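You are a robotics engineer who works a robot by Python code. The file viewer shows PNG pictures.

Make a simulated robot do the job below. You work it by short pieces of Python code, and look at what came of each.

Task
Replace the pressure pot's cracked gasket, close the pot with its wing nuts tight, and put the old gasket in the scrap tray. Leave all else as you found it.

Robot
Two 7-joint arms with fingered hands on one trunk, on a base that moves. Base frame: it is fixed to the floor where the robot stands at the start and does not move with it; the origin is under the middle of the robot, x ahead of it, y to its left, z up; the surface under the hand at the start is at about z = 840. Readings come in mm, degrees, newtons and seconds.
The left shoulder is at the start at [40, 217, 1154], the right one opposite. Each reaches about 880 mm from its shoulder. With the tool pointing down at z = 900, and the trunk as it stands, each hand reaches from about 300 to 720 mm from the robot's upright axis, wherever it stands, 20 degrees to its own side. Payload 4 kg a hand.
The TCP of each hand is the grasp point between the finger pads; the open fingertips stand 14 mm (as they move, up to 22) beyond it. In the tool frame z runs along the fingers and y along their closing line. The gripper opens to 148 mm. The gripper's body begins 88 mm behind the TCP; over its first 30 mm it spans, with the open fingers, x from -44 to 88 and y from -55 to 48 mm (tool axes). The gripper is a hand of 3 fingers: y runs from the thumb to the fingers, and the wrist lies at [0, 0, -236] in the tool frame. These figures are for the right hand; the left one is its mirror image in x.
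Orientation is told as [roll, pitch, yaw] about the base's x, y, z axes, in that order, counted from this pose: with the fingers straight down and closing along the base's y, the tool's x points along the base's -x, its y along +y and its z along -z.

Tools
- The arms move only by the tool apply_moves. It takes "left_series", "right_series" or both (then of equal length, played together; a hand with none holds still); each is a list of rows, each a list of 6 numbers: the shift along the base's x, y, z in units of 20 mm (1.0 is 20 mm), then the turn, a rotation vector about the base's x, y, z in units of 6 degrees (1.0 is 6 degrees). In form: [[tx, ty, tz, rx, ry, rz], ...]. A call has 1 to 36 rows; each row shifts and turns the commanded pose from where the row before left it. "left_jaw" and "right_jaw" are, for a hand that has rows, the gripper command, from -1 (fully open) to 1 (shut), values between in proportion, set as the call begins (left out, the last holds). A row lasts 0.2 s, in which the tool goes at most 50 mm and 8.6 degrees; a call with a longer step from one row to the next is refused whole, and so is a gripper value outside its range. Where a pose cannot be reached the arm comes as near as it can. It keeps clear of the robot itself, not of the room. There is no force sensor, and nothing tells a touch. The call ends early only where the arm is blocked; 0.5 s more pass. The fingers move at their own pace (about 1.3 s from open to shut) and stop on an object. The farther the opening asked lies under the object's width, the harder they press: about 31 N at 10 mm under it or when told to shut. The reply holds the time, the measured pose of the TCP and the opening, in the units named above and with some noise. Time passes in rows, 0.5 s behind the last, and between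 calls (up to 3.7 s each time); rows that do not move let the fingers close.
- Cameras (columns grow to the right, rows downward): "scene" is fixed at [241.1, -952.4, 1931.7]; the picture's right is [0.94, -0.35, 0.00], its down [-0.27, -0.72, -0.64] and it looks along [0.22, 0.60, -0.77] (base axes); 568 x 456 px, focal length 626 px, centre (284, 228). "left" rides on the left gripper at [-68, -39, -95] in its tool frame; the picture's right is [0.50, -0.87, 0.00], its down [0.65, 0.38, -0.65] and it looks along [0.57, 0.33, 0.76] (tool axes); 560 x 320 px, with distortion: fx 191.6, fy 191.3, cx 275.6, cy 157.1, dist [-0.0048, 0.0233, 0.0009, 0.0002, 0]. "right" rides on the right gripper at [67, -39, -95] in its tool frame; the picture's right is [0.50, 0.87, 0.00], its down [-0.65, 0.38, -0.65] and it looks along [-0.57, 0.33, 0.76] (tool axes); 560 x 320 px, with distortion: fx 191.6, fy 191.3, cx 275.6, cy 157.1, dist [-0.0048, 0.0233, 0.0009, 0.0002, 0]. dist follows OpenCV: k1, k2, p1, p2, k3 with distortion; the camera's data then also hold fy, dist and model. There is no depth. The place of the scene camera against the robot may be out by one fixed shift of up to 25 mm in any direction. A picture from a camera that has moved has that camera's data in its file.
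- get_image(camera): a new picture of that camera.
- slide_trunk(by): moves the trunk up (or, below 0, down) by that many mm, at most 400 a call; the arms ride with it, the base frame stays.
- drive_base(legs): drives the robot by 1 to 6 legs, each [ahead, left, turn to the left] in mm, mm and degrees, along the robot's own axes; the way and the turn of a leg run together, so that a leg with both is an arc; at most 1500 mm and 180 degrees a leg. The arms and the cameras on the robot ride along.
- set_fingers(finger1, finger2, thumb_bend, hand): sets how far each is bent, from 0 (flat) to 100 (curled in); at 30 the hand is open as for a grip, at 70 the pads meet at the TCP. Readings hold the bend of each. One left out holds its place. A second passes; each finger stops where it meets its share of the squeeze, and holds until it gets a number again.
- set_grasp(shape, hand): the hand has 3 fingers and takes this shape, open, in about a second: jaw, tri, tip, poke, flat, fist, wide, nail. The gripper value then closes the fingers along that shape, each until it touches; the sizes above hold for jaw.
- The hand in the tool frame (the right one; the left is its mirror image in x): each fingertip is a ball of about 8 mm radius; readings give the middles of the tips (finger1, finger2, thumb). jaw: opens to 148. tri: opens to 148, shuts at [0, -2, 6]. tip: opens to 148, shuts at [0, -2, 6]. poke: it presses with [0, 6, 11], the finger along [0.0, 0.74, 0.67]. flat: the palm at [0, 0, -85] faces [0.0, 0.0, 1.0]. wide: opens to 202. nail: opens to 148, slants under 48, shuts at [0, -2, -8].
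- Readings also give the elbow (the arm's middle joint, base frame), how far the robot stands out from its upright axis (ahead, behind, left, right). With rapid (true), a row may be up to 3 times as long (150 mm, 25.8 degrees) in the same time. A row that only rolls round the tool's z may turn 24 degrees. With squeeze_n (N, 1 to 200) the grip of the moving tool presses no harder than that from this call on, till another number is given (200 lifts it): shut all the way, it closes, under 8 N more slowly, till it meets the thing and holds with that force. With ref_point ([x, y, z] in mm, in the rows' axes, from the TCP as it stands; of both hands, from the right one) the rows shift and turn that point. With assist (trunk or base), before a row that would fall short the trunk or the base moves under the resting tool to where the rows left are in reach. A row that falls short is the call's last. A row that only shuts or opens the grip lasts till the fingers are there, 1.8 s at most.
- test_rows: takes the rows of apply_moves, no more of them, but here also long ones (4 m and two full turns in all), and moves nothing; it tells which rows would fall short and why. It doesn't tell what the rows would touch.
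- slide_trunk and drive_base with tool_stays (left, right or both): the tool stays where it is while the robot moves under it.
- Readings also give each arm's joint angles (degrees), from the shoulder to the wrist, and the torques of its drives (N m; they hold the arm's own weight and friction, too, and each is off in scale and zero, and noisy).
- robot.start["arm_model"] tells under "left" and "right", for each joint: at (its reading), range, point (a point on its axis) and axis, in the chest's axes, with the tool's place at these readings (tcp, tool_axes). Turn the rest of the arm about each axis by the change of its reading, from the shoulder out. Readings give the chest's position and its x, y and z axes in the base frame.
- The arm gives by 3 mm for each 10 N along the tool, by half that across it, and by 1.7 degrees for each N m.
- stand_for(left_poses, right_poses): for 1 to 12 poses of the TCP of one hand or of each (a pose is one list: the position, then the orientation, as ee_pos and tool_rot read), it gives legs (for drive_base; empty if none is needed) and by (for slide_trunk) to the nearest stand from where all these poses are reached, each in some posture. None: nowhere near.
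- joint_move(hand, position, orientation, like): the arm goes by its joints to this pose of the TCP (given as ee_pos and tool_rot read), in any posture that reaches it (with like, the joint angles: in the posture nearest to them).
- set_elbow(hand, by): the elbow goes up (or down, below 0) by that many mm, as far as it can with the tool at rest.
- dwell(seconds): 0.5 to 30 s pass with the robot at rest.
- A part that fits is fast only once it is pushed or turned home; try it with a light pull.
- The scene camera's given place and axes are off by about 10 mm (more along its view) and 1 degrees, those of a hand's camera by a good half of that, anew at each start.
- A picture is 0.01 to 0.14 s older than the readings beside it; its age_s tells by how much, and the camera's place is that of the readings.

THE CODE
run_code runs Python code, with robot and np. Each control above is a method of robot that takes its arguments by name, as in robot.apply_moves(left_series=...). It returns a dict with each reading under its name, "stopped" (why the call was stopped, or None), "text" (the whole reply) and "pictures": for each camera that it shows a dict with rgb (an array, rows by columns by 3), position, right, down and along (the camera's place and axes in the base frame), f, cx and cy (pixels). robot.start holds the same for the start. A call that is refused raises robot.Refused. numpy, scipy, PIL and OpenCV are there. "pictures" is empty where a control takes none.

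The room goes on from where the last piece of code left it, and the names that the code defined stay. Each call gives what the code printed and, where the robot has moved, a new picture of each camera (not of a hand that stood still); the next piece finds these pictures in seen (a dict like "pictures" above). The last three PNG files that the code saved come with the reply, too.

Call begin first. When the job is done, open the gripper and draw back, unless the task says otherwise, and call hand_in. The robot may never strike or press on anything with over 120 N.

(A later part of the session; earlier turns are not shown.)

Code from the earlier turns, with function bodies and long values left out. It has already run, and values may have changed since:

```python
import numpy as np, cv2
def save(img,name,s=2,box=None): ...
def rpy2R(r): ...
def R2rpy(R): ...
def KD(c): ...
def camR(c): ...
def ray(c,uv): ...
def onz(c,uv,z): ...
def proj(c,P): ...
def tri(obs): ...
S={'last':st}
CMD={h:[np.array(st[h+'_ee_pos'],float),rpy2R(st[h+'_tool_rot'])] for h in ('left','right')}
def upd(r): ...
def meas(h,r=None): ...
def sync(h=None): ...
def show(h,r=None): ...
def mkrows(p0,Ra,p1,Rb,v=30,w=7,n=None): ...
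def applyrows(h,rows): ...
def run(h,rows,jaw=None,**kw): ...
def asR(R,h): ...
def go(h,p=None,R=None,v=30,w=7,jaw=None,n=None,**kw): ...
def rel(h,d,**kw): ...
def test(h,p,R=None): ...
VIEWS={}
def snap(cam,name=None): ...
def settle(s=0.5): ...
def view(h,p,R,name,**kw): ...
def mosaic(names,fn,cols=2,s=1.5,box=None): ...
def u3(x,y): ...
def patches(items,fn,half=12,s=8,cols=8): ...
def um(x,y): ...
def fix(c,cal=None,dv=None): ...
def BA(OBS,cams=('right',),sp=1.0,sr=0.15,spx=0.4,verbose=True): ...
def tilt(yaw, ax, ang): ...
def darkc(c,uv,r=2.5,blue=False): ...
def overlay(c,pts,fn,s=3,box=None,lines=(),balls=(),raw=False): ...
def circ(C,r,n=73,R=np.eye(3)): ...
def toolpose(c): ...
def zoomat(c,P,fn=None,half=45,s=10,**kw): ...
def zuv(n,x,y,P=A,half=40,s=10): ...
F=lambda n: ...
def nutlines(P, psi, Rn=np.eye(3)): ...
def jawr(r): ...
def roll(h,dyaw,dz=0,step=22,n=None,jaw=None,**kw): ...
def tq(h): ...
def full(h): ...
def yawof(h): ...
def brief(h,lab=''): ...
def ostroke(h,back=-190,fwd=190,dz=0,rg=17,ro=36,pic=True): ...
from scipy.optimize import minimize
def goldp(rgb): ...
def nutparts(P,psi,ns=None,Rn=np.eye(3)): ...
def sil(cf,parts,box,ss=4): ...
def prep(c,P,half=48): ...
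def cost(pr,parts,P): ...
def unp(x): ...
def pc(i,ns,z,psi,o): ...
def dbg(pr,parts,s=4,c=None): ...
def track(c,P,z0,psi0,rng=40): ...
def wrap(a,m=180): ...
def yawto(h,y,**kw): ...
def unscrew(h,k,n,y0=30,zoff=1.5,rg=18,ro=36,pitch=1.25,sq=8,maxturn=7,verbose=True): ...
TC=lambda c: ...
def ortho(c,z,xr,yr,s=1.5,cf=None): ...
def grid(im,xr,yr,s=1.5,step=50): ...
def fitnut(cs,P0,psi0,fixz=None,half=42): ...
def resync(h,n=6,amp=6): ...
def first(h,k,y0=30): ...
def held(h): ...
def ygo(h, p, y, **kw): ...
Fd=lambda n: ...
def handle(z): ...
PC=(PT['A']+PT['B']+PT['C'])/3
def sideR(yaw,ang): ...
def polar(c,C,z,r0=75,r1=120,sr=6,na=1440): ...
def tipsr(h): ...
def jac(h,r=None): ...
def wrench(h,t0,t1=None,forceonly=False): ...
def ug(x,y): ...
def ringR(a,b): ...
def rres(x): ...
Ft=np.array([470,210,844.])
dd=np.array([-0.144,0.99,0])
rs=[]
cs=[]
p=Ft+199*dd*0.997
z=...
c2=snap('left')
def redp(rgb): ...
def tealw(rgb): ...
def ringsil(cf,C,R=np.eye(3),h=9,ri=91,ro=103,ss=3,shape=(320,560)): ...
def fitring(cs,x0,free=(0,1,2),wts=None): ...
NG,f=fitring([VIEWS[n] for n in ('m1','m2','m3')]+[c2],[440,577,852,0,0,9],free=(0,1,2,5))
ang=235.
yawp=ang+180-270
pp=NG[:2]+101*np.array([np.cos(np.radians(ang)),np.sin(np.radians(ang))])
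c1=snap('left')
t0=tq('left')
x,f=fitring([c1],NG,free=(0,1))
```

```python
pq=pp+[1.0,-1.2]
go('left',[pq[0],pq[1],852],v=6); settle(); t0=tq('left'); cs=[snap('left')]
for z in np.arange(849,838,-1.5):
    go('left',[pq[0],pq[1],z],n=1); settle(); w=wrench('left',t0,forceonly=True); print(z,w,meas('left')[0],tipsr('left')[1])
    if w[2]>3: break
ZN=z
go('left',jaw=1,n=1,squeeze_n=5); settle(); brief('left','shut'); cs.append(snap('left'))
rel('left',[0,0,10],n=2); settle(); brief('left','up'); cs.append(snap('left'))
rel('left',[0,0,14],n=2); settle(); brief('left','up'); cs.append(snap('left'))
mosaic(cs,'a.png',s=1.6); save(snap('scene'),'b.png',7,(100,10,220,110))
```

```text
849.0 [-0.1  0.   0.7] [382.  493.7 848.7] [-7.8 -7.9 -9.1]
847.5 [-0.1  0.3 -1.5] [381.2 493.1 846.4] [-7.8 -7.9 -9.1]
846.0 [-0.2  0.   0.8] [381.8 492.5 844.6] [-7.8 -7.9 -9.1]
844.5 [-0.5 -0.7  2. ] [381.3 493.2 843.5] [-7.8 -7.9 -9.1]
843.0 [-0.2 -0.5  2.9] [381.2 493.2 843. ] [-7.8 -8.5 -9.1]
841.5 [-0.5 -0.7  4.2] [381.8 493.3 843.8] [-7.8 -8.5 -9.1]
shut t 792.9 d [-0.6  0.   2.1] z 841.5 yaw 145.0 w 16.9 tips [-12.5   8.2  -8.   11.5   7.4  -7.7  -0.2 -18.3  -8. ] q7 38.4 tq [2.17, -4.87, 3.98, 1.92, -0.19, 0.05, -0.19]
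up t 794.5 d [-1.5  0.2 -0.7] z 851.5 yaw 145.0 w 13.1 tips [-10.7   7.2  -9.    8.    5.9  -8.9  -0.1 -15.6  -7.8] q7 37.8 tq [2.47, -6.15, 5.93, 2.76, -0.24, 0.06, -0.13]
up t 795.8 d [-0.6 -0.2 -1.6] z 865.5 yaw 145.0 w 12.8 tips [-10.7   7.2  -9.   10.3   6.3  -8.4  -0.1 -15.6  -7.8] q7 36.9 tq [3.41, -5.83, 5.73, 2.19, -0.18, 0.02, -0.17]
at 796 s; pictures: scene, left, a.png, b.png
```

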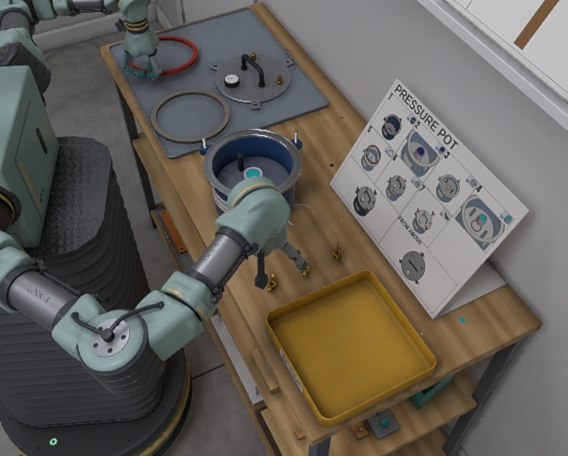

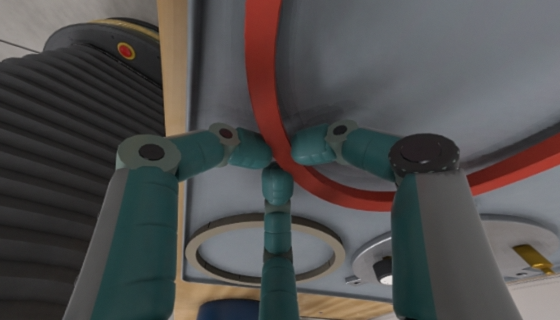

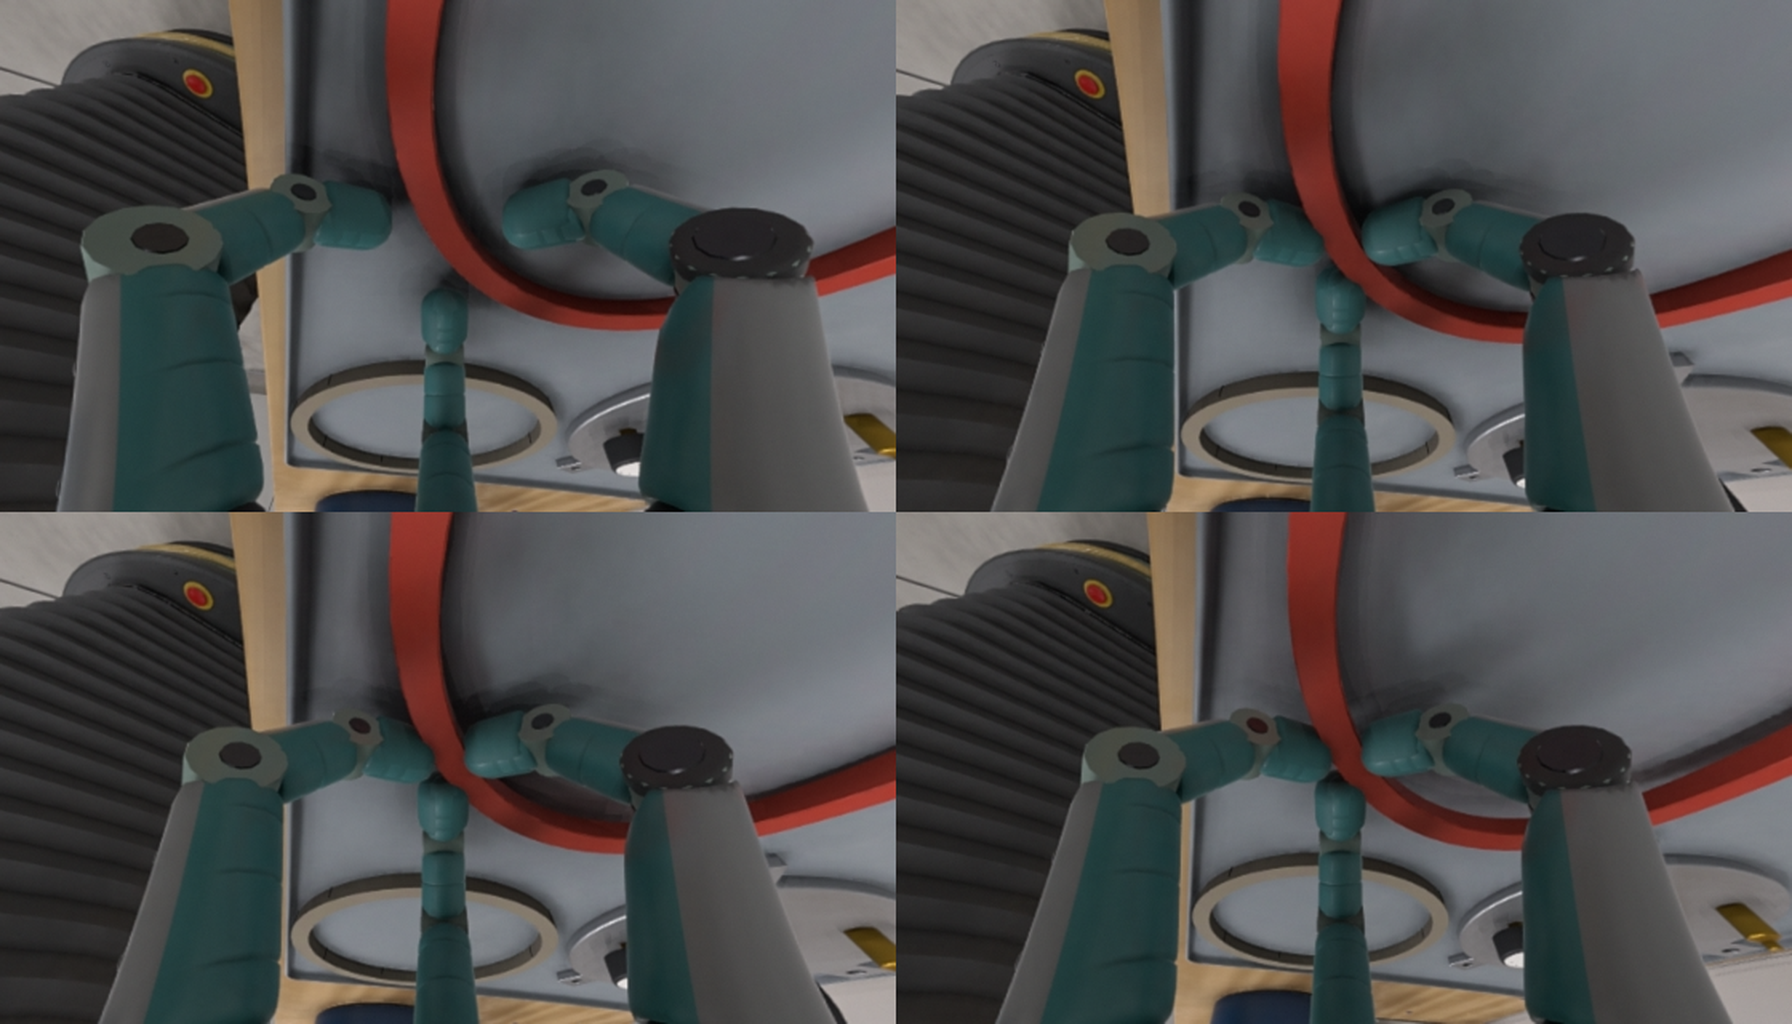

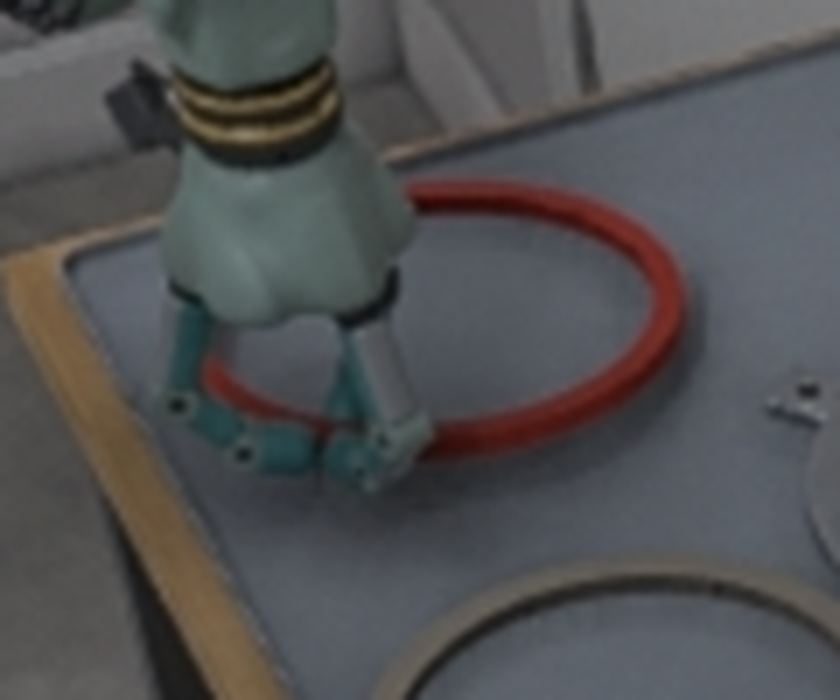

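```python
def ringinhand(h,c,x0=None):
    p,R=toolpose(c); d=-R[:,1]
    x0=np.r_[p+101*d+[0,0,0],0,0,9] if x0 is None else x0
    x,f=fitring([c],x0,free=(0,1,2,3,4)); x,f=fitring([c],x,free=(0,1,2,3,4))
    Rr=ringR(x[3],x[4]); n=Rr[:,2]; e=d-n*(d@n); e/=np.linalg.norm(e)
    near=x[:3]-97*e; far=x[:3]+97*e
    print('   ring C',x[:3],'droop %.1f'%np.degrees(np.arcsin(-e[2])),'side tilt %.1f'%np.degrees(np.arcsin(np.cross(n,e)[2])),'near(tool)',(near-p)@R,'far',far,'cost %.0f'%f)
    return x
x=ringinhand('left',cs[-1])
ims=[]
go('left',jaw=1,n=3,squeeze_n=12); settle(); brief('left','12N'); c=snap('left'); x=ringinhand('left',c,x); ims.append(c)
for dz in (15,15):
    rel('left',[0,0,dz],n=3); settle(1); brief('left','up'); c=snap('left'); x=ringinhand('left',c,x+[0,0,dz/2,0,0,0]); ims.append(c)
mosaic(ims,'a.png',s=1.6); save(snap('scene'),'b.png',7,(100,10,220,110))
```

```text
ring C [440.3 578.4 864.3] droop 5.2 side tilt -1.4 near(tool) [ 0.3 -5.7 -9.1] far [496.1 657.3 855.6] cost 1187
12N t 797.0 d [-0.5 -0.2 -1.7] z 865.5 yaw 145.0 w 12.5 tips [-10.8   5.9  -9.4   8.8   5.7  -8.9  -0.1 -15.6  -7.8] q7 36.8 tq [3.18, -5.55, 5.54, 2.79, -0.2, 0.01, -0.11]
   ring C [443.9 576.6 864.5] droop 5.4 side tilt -0.5 near(tool) [ 4.5 -6.2 -9.8] far [499.5 655.5 855.3] cost 1150
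up t 799.3 d [-1.4 -0.1 -1.8] z 880.5 yaw 145.0 w 12.1 tips [-10.8   5.9  -9.4   8.8   5.7  -8.9  -0.1 -15.6  -7.8] q7 35.6 tq [3.0, -4.73, 5.16, 1.48, -0.27, -0.09, -0.14]
   ring C [444.2 574.6 883.4] droop 2.3 side tilt -0.9 near(tool) [ 5.  -5.3 -8.1] far [500.2 653.7 879.4] cost 1165
up t 801.4 d [-1.4  0.2  0.1] z 895.5 yaw 145.0 w 12.0 tips [-10.8   5.9  -9.4   8.8   5.7  -8.9  -0.1 -15.6  -7.8] q7 34.2 tq [3.52, -5.46, 5.4, 2.37, -0.24, 0.05, -0.14]
   ring C [444.8 574.  899.1] droop 2.3 side tilt -0.5 near(tool) [ 5.4 -5.4 -7.9] far [500.8 653.2 895.2] cost 1120
at 801 s; pictures: scene, left, a.png, b.png
```

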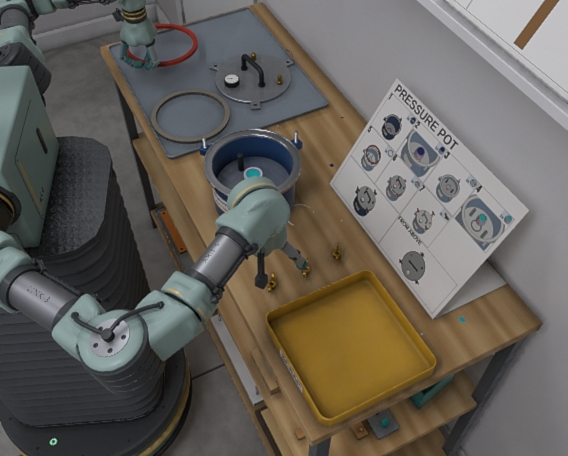

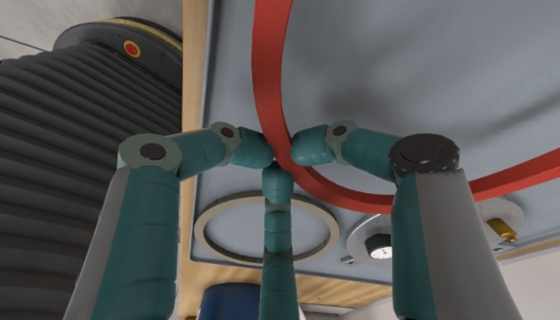

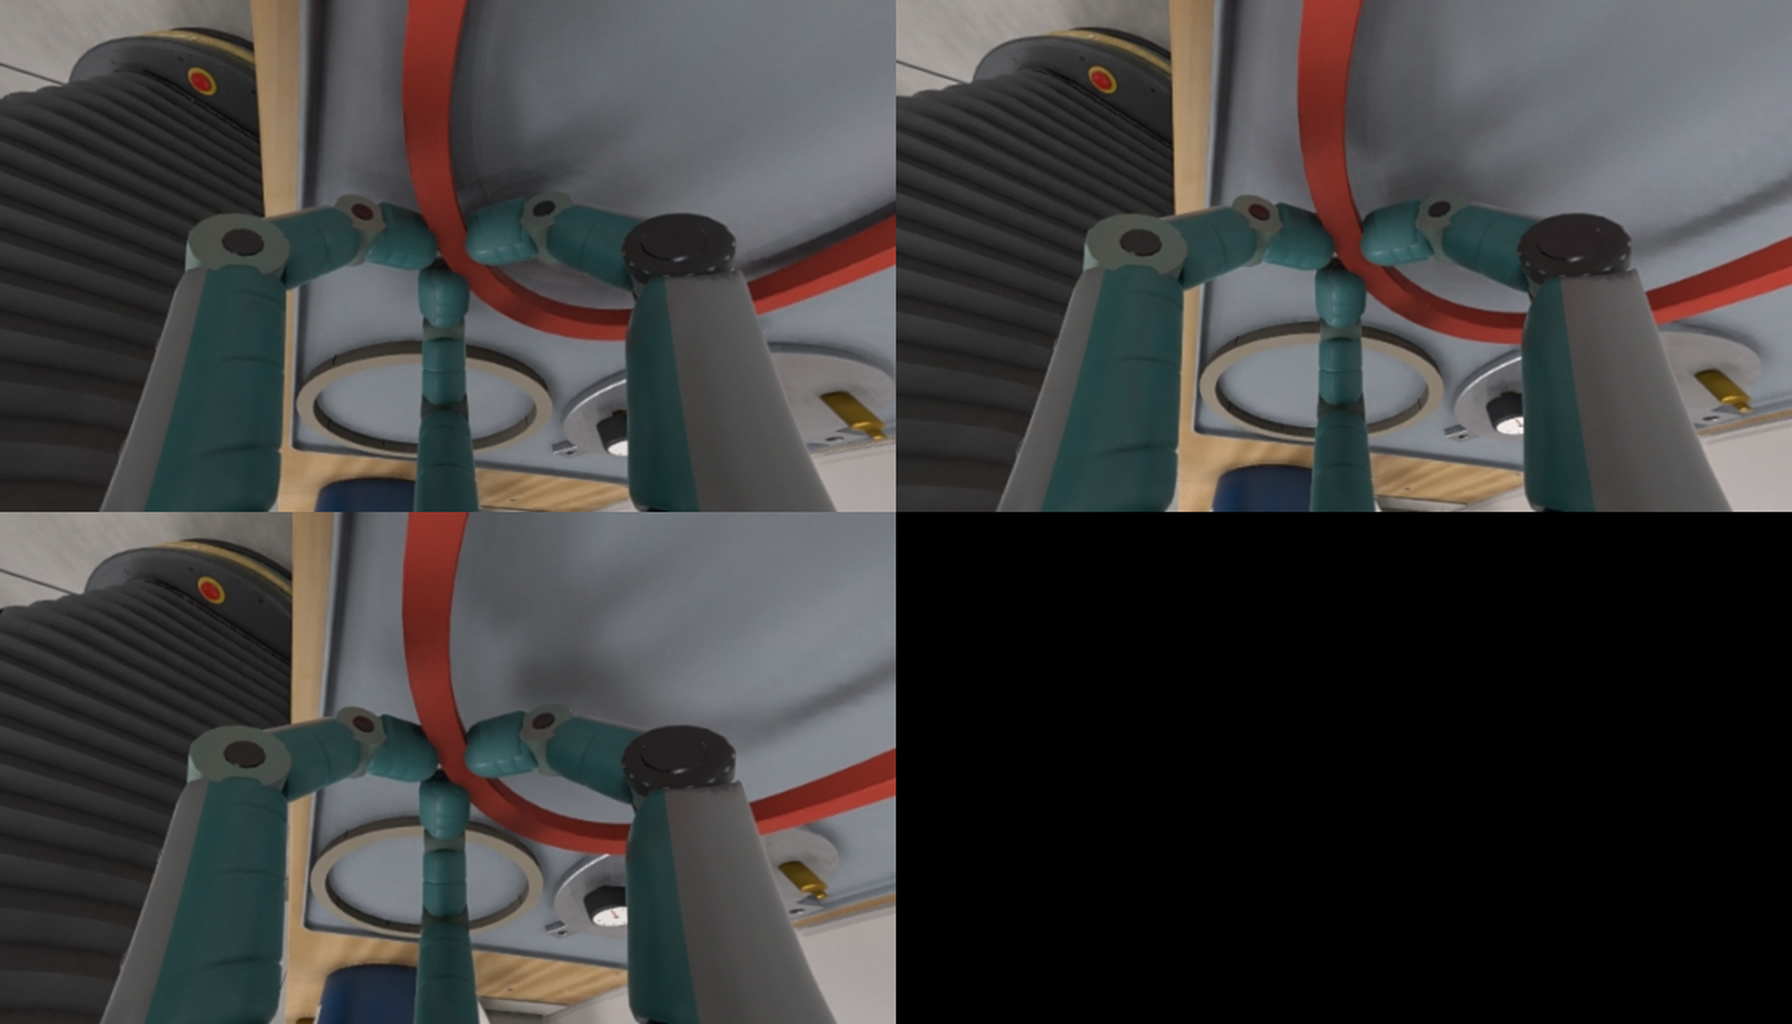

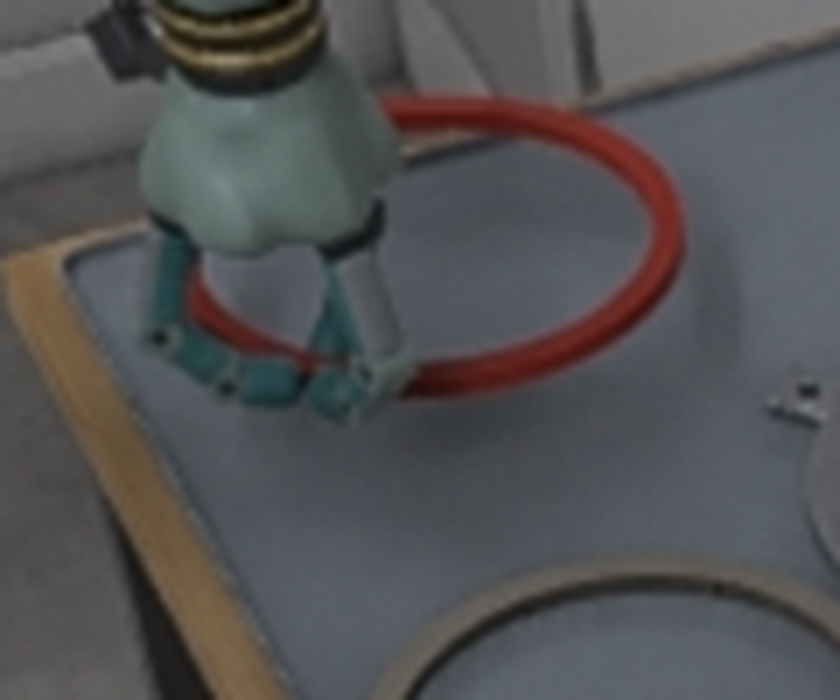

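```python
settle(10); brief('left'); c=snap('left'); x=ringinhand('left',c,x)
for d in ([0,-25,0],[0,25,0],[0,0,12],[0,0,-12]): rel('left',d,n=2)
settle(); brief('left'); c2=snap('left'); x=ringinhand('left',c2,x)
mosaic([ims[-1],c2],'a.png',s=1.6)
```

```text
t 811.4 d [-1.4  0.2  0.1] z 895.5 yaw 145.0 w 12.1 tips [-11.5   5.2  -8.8   8.8   5.7  -8.9  -0.1 -15.6  -7.8] q7 34.2 tq [3.3, -4.74, 4.88, 2.5, -0.27, -0.02, -0.16]
   ring C [447.2 572.5 899.7] droop 2.0 side tilt -0.3 near(tool) [ 8.2 -5.5 -8. ] far [503.1 651.7 896.3] cost 1108
 t 815.7 d [-1.   1.8 -2.2] z 895.5 yaw 145.0 w 12.1 tips [-11.5   5.2  -8.8   8.8   5.7  -8.9  -0.1 -15.6  -7.8] q7 33.2 tq [3.69, -5.04, 5.16, 2.29, -0.28, 0.05, -0.13]
   ring C [447.3 574.8 898.7] droop 1.7 side tilt 0.2 near(tool) [ 8.9 -5.5 -8.3] far [503.2 654.  895.8] cost 1106
at 816 s; pictures: scene, a.png
```

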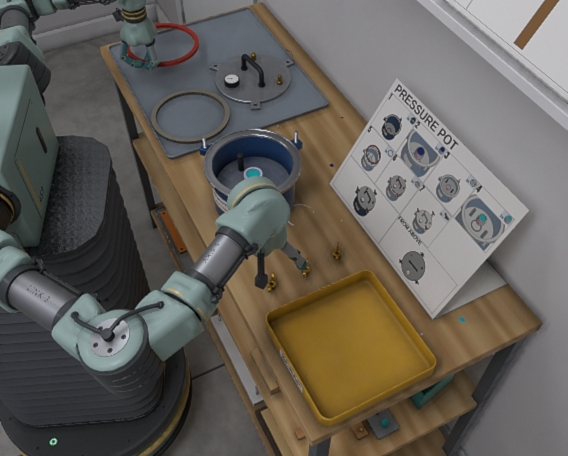

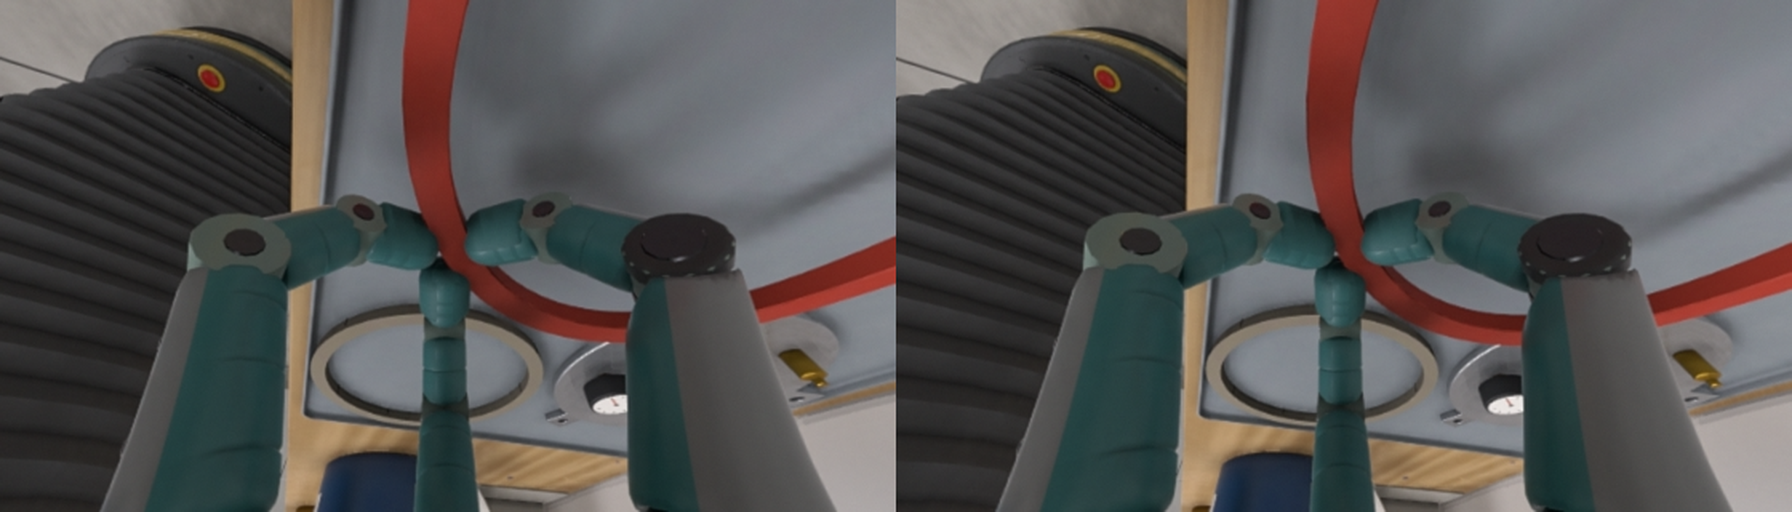

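```python
def ring_tool(x,c):
    p,R=toolpose(c); return (x[:3]-p)@R
ct=ring_tool(x,c2); print(ct)
Rt=rpy2R([0,0,108]); tgt=np.r_[PC[:2]-(Rt@ct)[:2],1016]; print(tgt)
go('left',[400,440,935],None,v=18)
ygo('left',[430,220,1016],108,v=22,w=4); brief('left')
if S['last']['left_grip_width']>6:
    go('left',tgt,v=20); settle(); brief('left')
c=snap('left'); r1=snap('right'); p,R=toolpose(c)
x=ringinhand('left',c,np.r_[p+R@ct,0,0,9])
ims=[np.array(overlay(q,[],None,1.6,lines=[circ(x[:3],103,R=ringR(x[3],x[4])),circ([PC[0],PC[1],966],103)])) for q in (c,r1)]
mosaic(ims,'a.png',s=1)
```

```text
[   8.9 -102.5   -5.8]
[ 418.5  -47.9 1016. ]
 t 819.8 d [-1.6  0.5  0.6] z 1016.0 yaw 108.0 w 12.0 tips [-11.5   5.2  -8.8   8.8   5.7  -8.9  -0.1 -15.6  -7.8] q7 53.2 tq [9.97, -4.39, 5.04, -0.74, -0.08, 0.03, -0.14]
 t 823.8 d [-1.4 -0.6 -0.3] z 1016.0 yaw 108.0 w 12.1 tips [-11.5   5.2  -8.8   9.    4.9  -8.7  -0.1 -15.6  -7.8] q7 87.4 tq [15.8, 1.06, 5.05, -0.84, -0.27, 0.07, -0.2]
   ring C [ 518.3  -25.9 1021.2] droop 1.2 side tilt 1.0 near(tool) [10.  -5.5 -8. ] far [ 610.7    3.7 1019.3] cost 1159
at 824 s; pictures: scene, left, a.png
```

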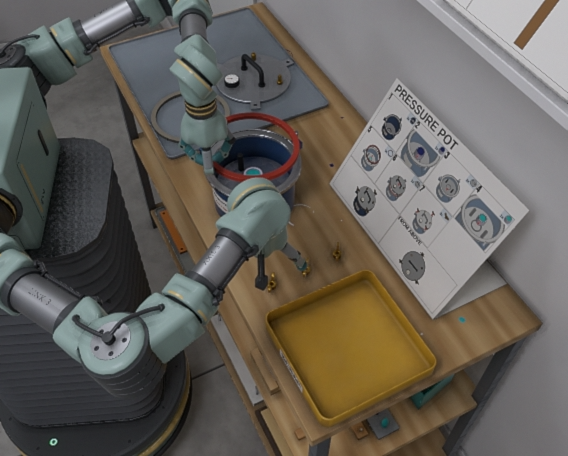

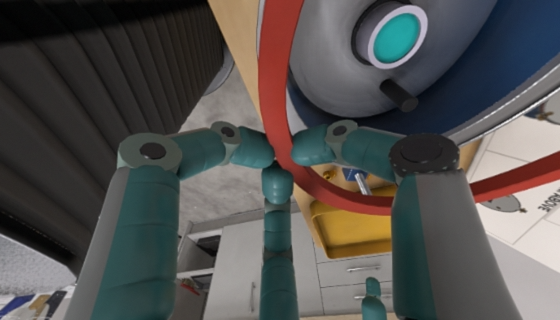

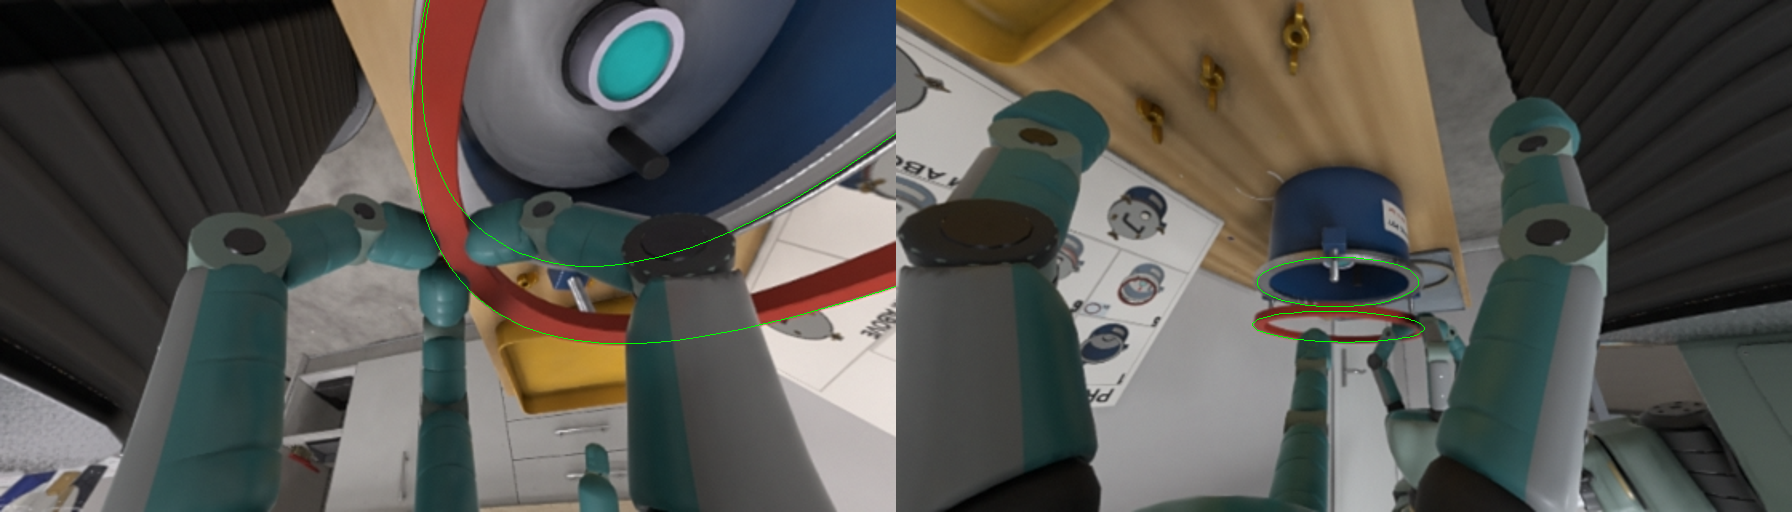

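```python
tgt[:2]+=[0.5,1.0]
go('left',[tgt[0],tgt[1],973],v=8); settle(); brief('left'); t0=tq('left')
c=snap('left'); x=ringinhand('left',c,x-[0,0,43,0,0,0]); e=PC[:2]-x[:2]; print(e)
tgt[:2]+=np.clip(0.6*e,-2,2)
for z in np.arange(970.5,962,-1.5):
    go('left',[tgt[0],tgt[1],z],n=1); settle(); w=wrench('left',t0,forceonly=True); print(z,w,meas('left')[0],tipsr('left')[1])
    if w[2]>2.5: break
c=snap('left'); r1=snap('right'); x=ringinhand('left',c,x-[0,0,5,0,0,0])
save(c,'a.png',2); save(r1['rgb'][::-1,::-1][70:170,215:345],'b.png',7)
```

```text
t 826.9 d [-0.9  2.3 -0.5] z 973.0 yaw 108.0 w 12.1 tips [-11.5   5.2  -8.8   9.    4.9  -8.7  -0.1 -15.6  -7.8] q7 91.0 tq [15.88, 0.8, 5.22, 0.18, -0.36, 0.12, -0.1]
   ring C [519.1 -21.4 977.8] droop 1.9 side tilt 0.9 near(tool) [ 9.1 -6.2 -9.7] far [611.4   8.1 974.6] cost 1128
[-0.4 -3.2]
970.5 [0.4 0.6 1.4] [416.4 -46.7 968.8] [-8.8 -8.7 -7.8]
969.0 [ 0.1 -0.1  1.3] [417.7 -46.7 967.8] [-8.8 -9.3 -7.8]
967.5 [0.8 0.1 1.6] [417.7 -46.6 965.6] [-8.8 -9.3 -7.8]
966.0 [ 0.1 -0.1  3.2] [417.8 -46.6 965.3] [-8.8 -9.3 -7.8]
   ring C [520.6 -24.  975.5] droop 0.4 side tilt -0.4 near(tool) [ 9.1 -5.8 -9.2] far [612.9   5.7 974.9] cost 1155
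at 831 s; pictures: scene, left, a.png, b.png
```

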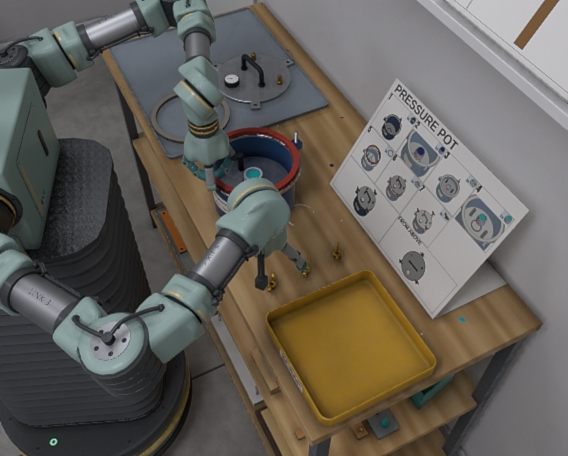

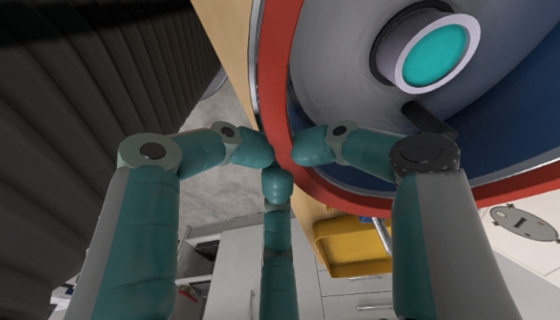

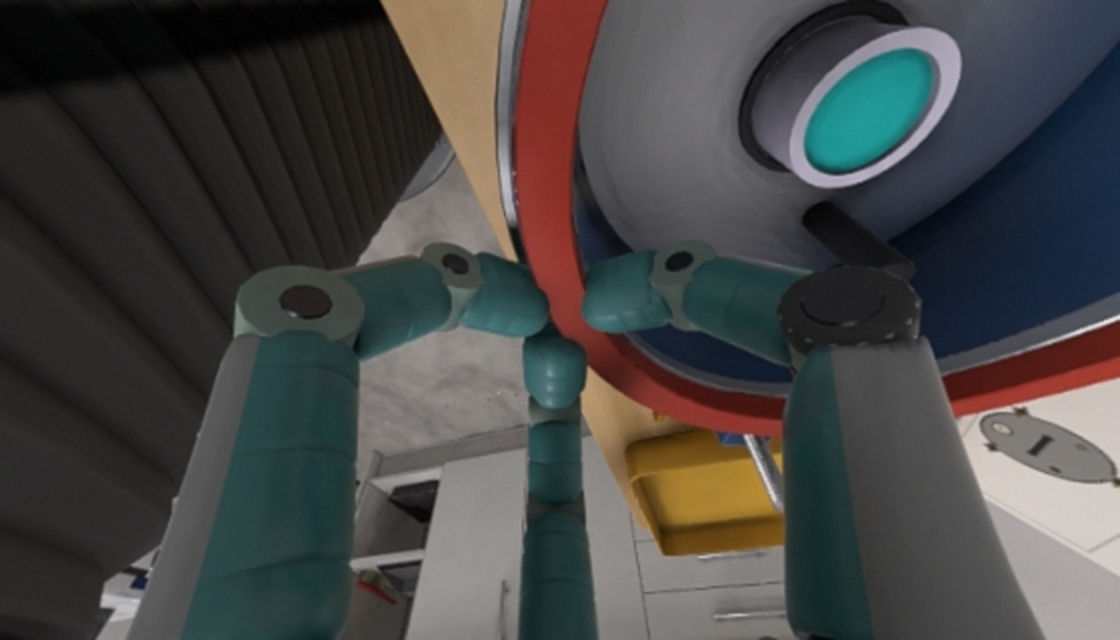

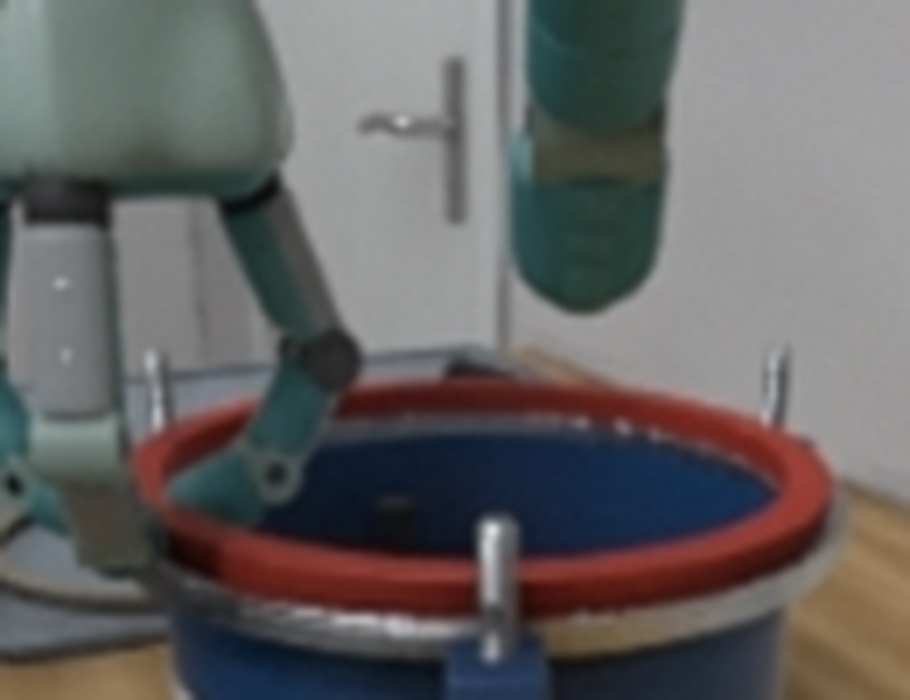

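```python
rel('left',[0,0,0.7],n=1)
go('left',jaw=1-2*26/148,n=2); go('left',jaw=1-2*42/148,n=2); settle(); brief('left')
rel('left',[0,0,15],v=4); rel('left',[30,10,90],v=20)
upd(robot.set_grasp(shape='jaw',hand='left'))
def ringviews(tag):
    for i,(y,rr,z) in enumerate([(110,60,1070),(190,60,1070),(30,50,1070),(-45,40,1070)]):
        d=np.radians(150+y); p=np.r_[PC[:2]-rr*np.array([np.cos(d),np.sin(d)]),z]
        ygo('left',p,y); settle(); snap('left',tag+str(i))
    x,f=fitring([VIEWS[tag+str(i)] for i in range(4)],[PC[0],PC[1],975.5,0,0,8],free=(0,1,2,3,4)); print(x,f,'off',x[:2]-PC[:2]); return x
xg=ringviews('p')
mosaic([polar(VIEWS['p%d'%i],PC,975) for i in range(4)],'a.png',cols=1,s=1.1)
mosaic(['p0','p1','p2','p3'],'b.png',s=2.6,box=(120,0,440,220))
```

```text
t 834.6 d [ 0.3  1.5 -1. ] z 966.7 yaw 108.0 w 45.5 tips [-24.8  14.1  -8.3  25.2  13.9  -8.5  -0.7 -28.9  -7.9] q7 91.4 tq [14.48, 1.12, 4.71, 0.13, -0.12, 0.1, -0.05]
[519.  -23.6 974.1   0.    0.1   8. ] 900.2793118759234 off [0.2 1. ]
at 854 s; pictures: scene, left, a.png, b.png
```

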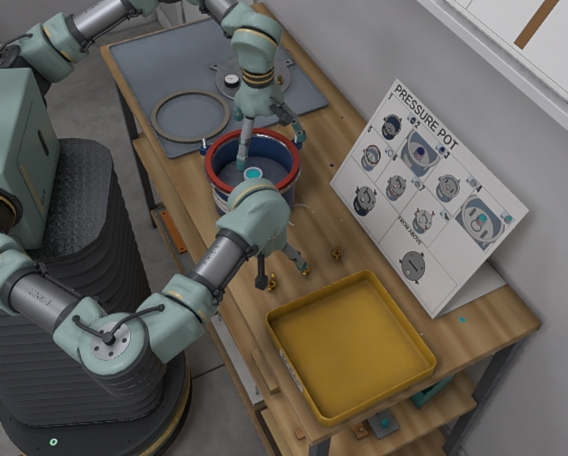

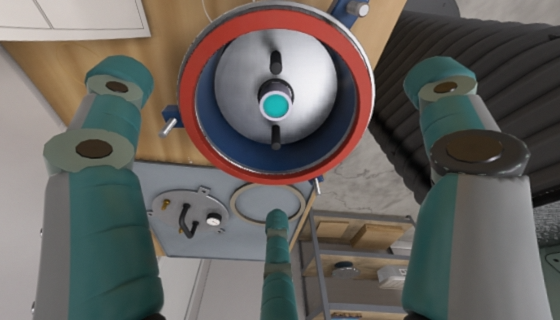

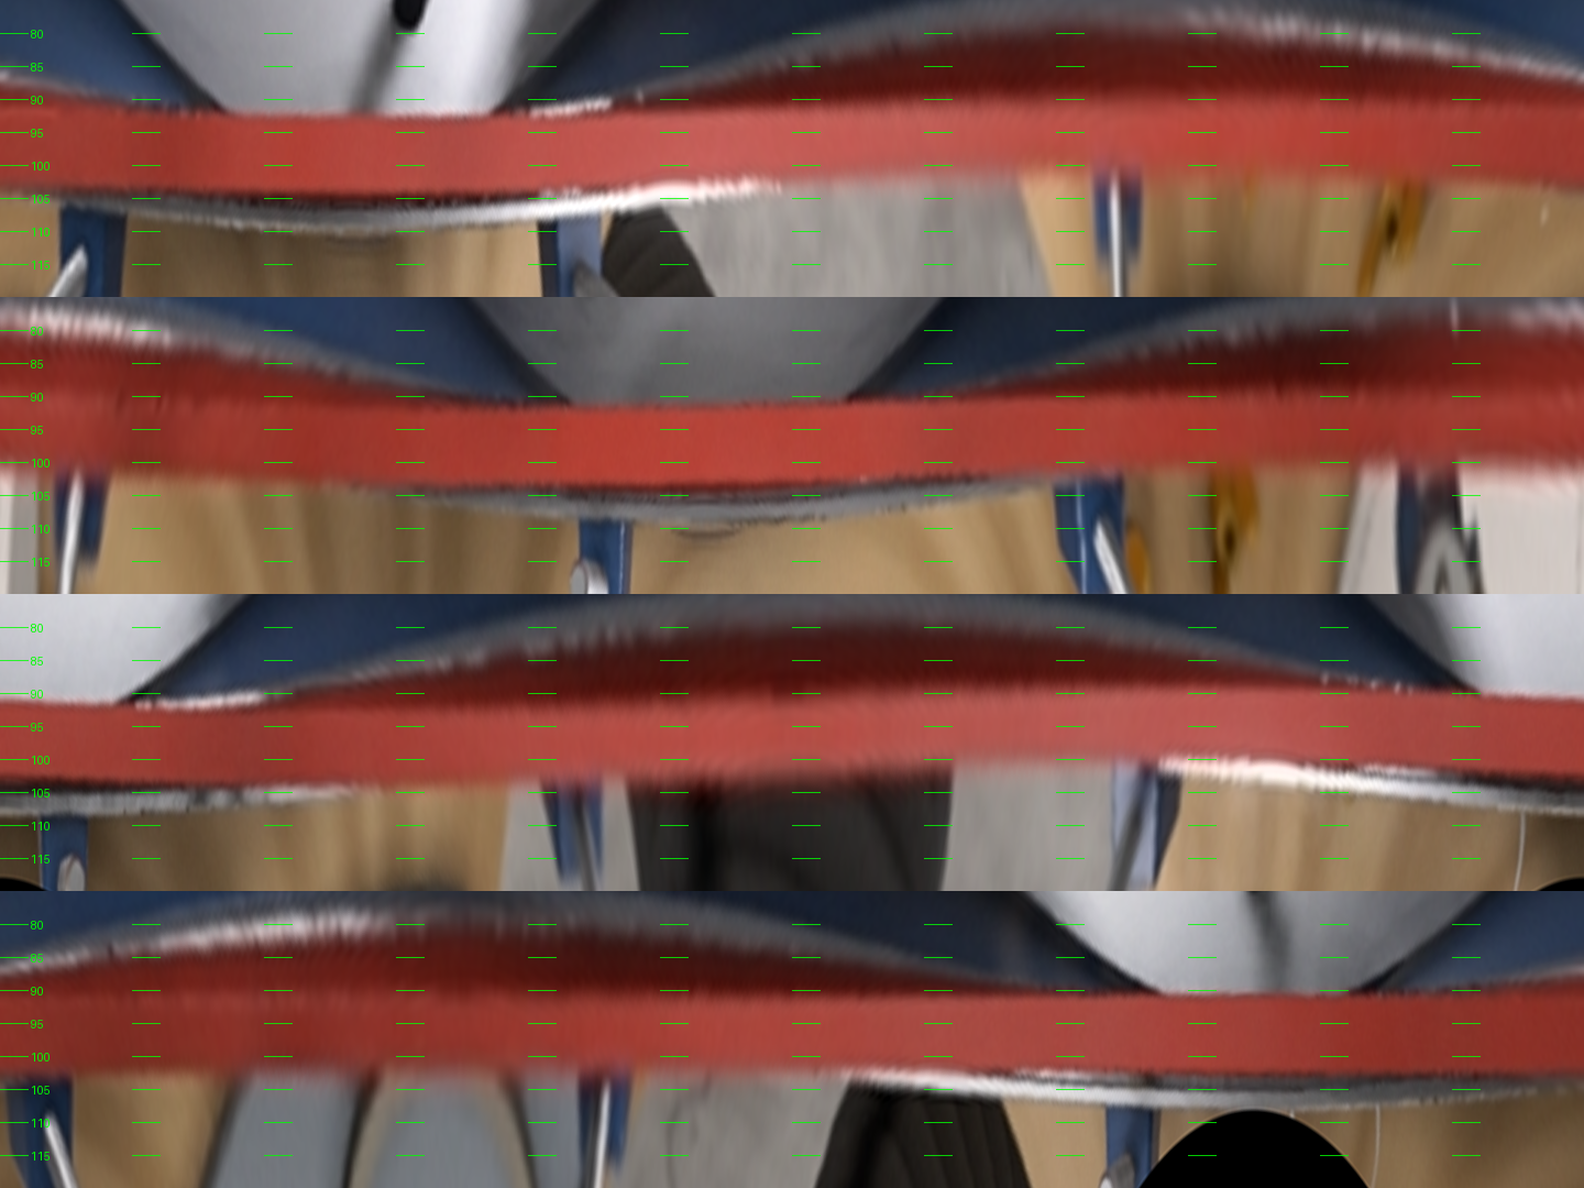

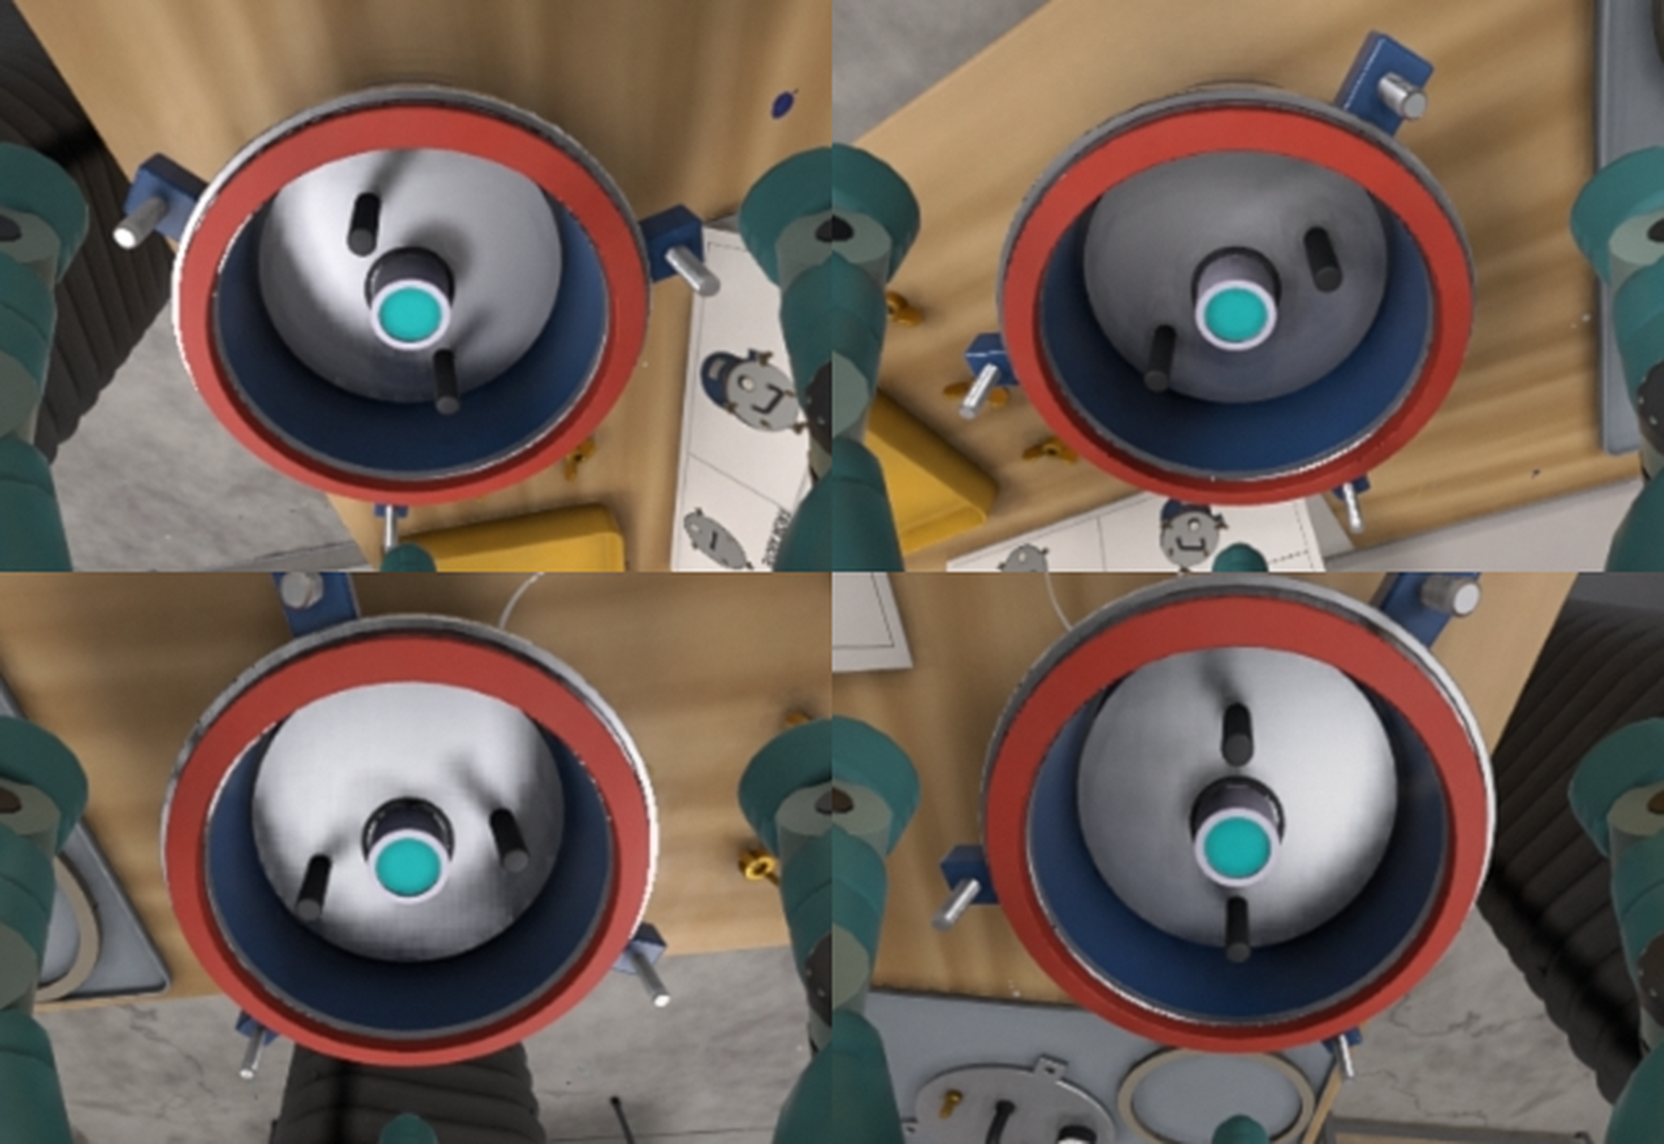

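```python
go('left',jaw=jawr(36),n=1)
ygo('left',[560,200,1070],104.6); go('left',[655,399,980],v=25); resync('left',4)
go('left',[655,399,925],v=15); settle(); c1=snap('left','lm1')
xr,yr=(370,670),(-170,130)
a=grid(ortho(VIEWS['lid0'],983,xr,yr,3),xr,yr,3,10)
xr2,yr2=(505,805),(255,555)
b=grid(ortho(c1,851,xr2,yr2,3),xr2,yr2,3,10)
mosaic([a,b],'a.png',s=1)
```

```text
resync left [-1.4  2.2 -0.2] sd [0.5 1.  0.5] [-0.18, 0.25, -0.24]
at 873 s; pictures: scene, left, a.png
```

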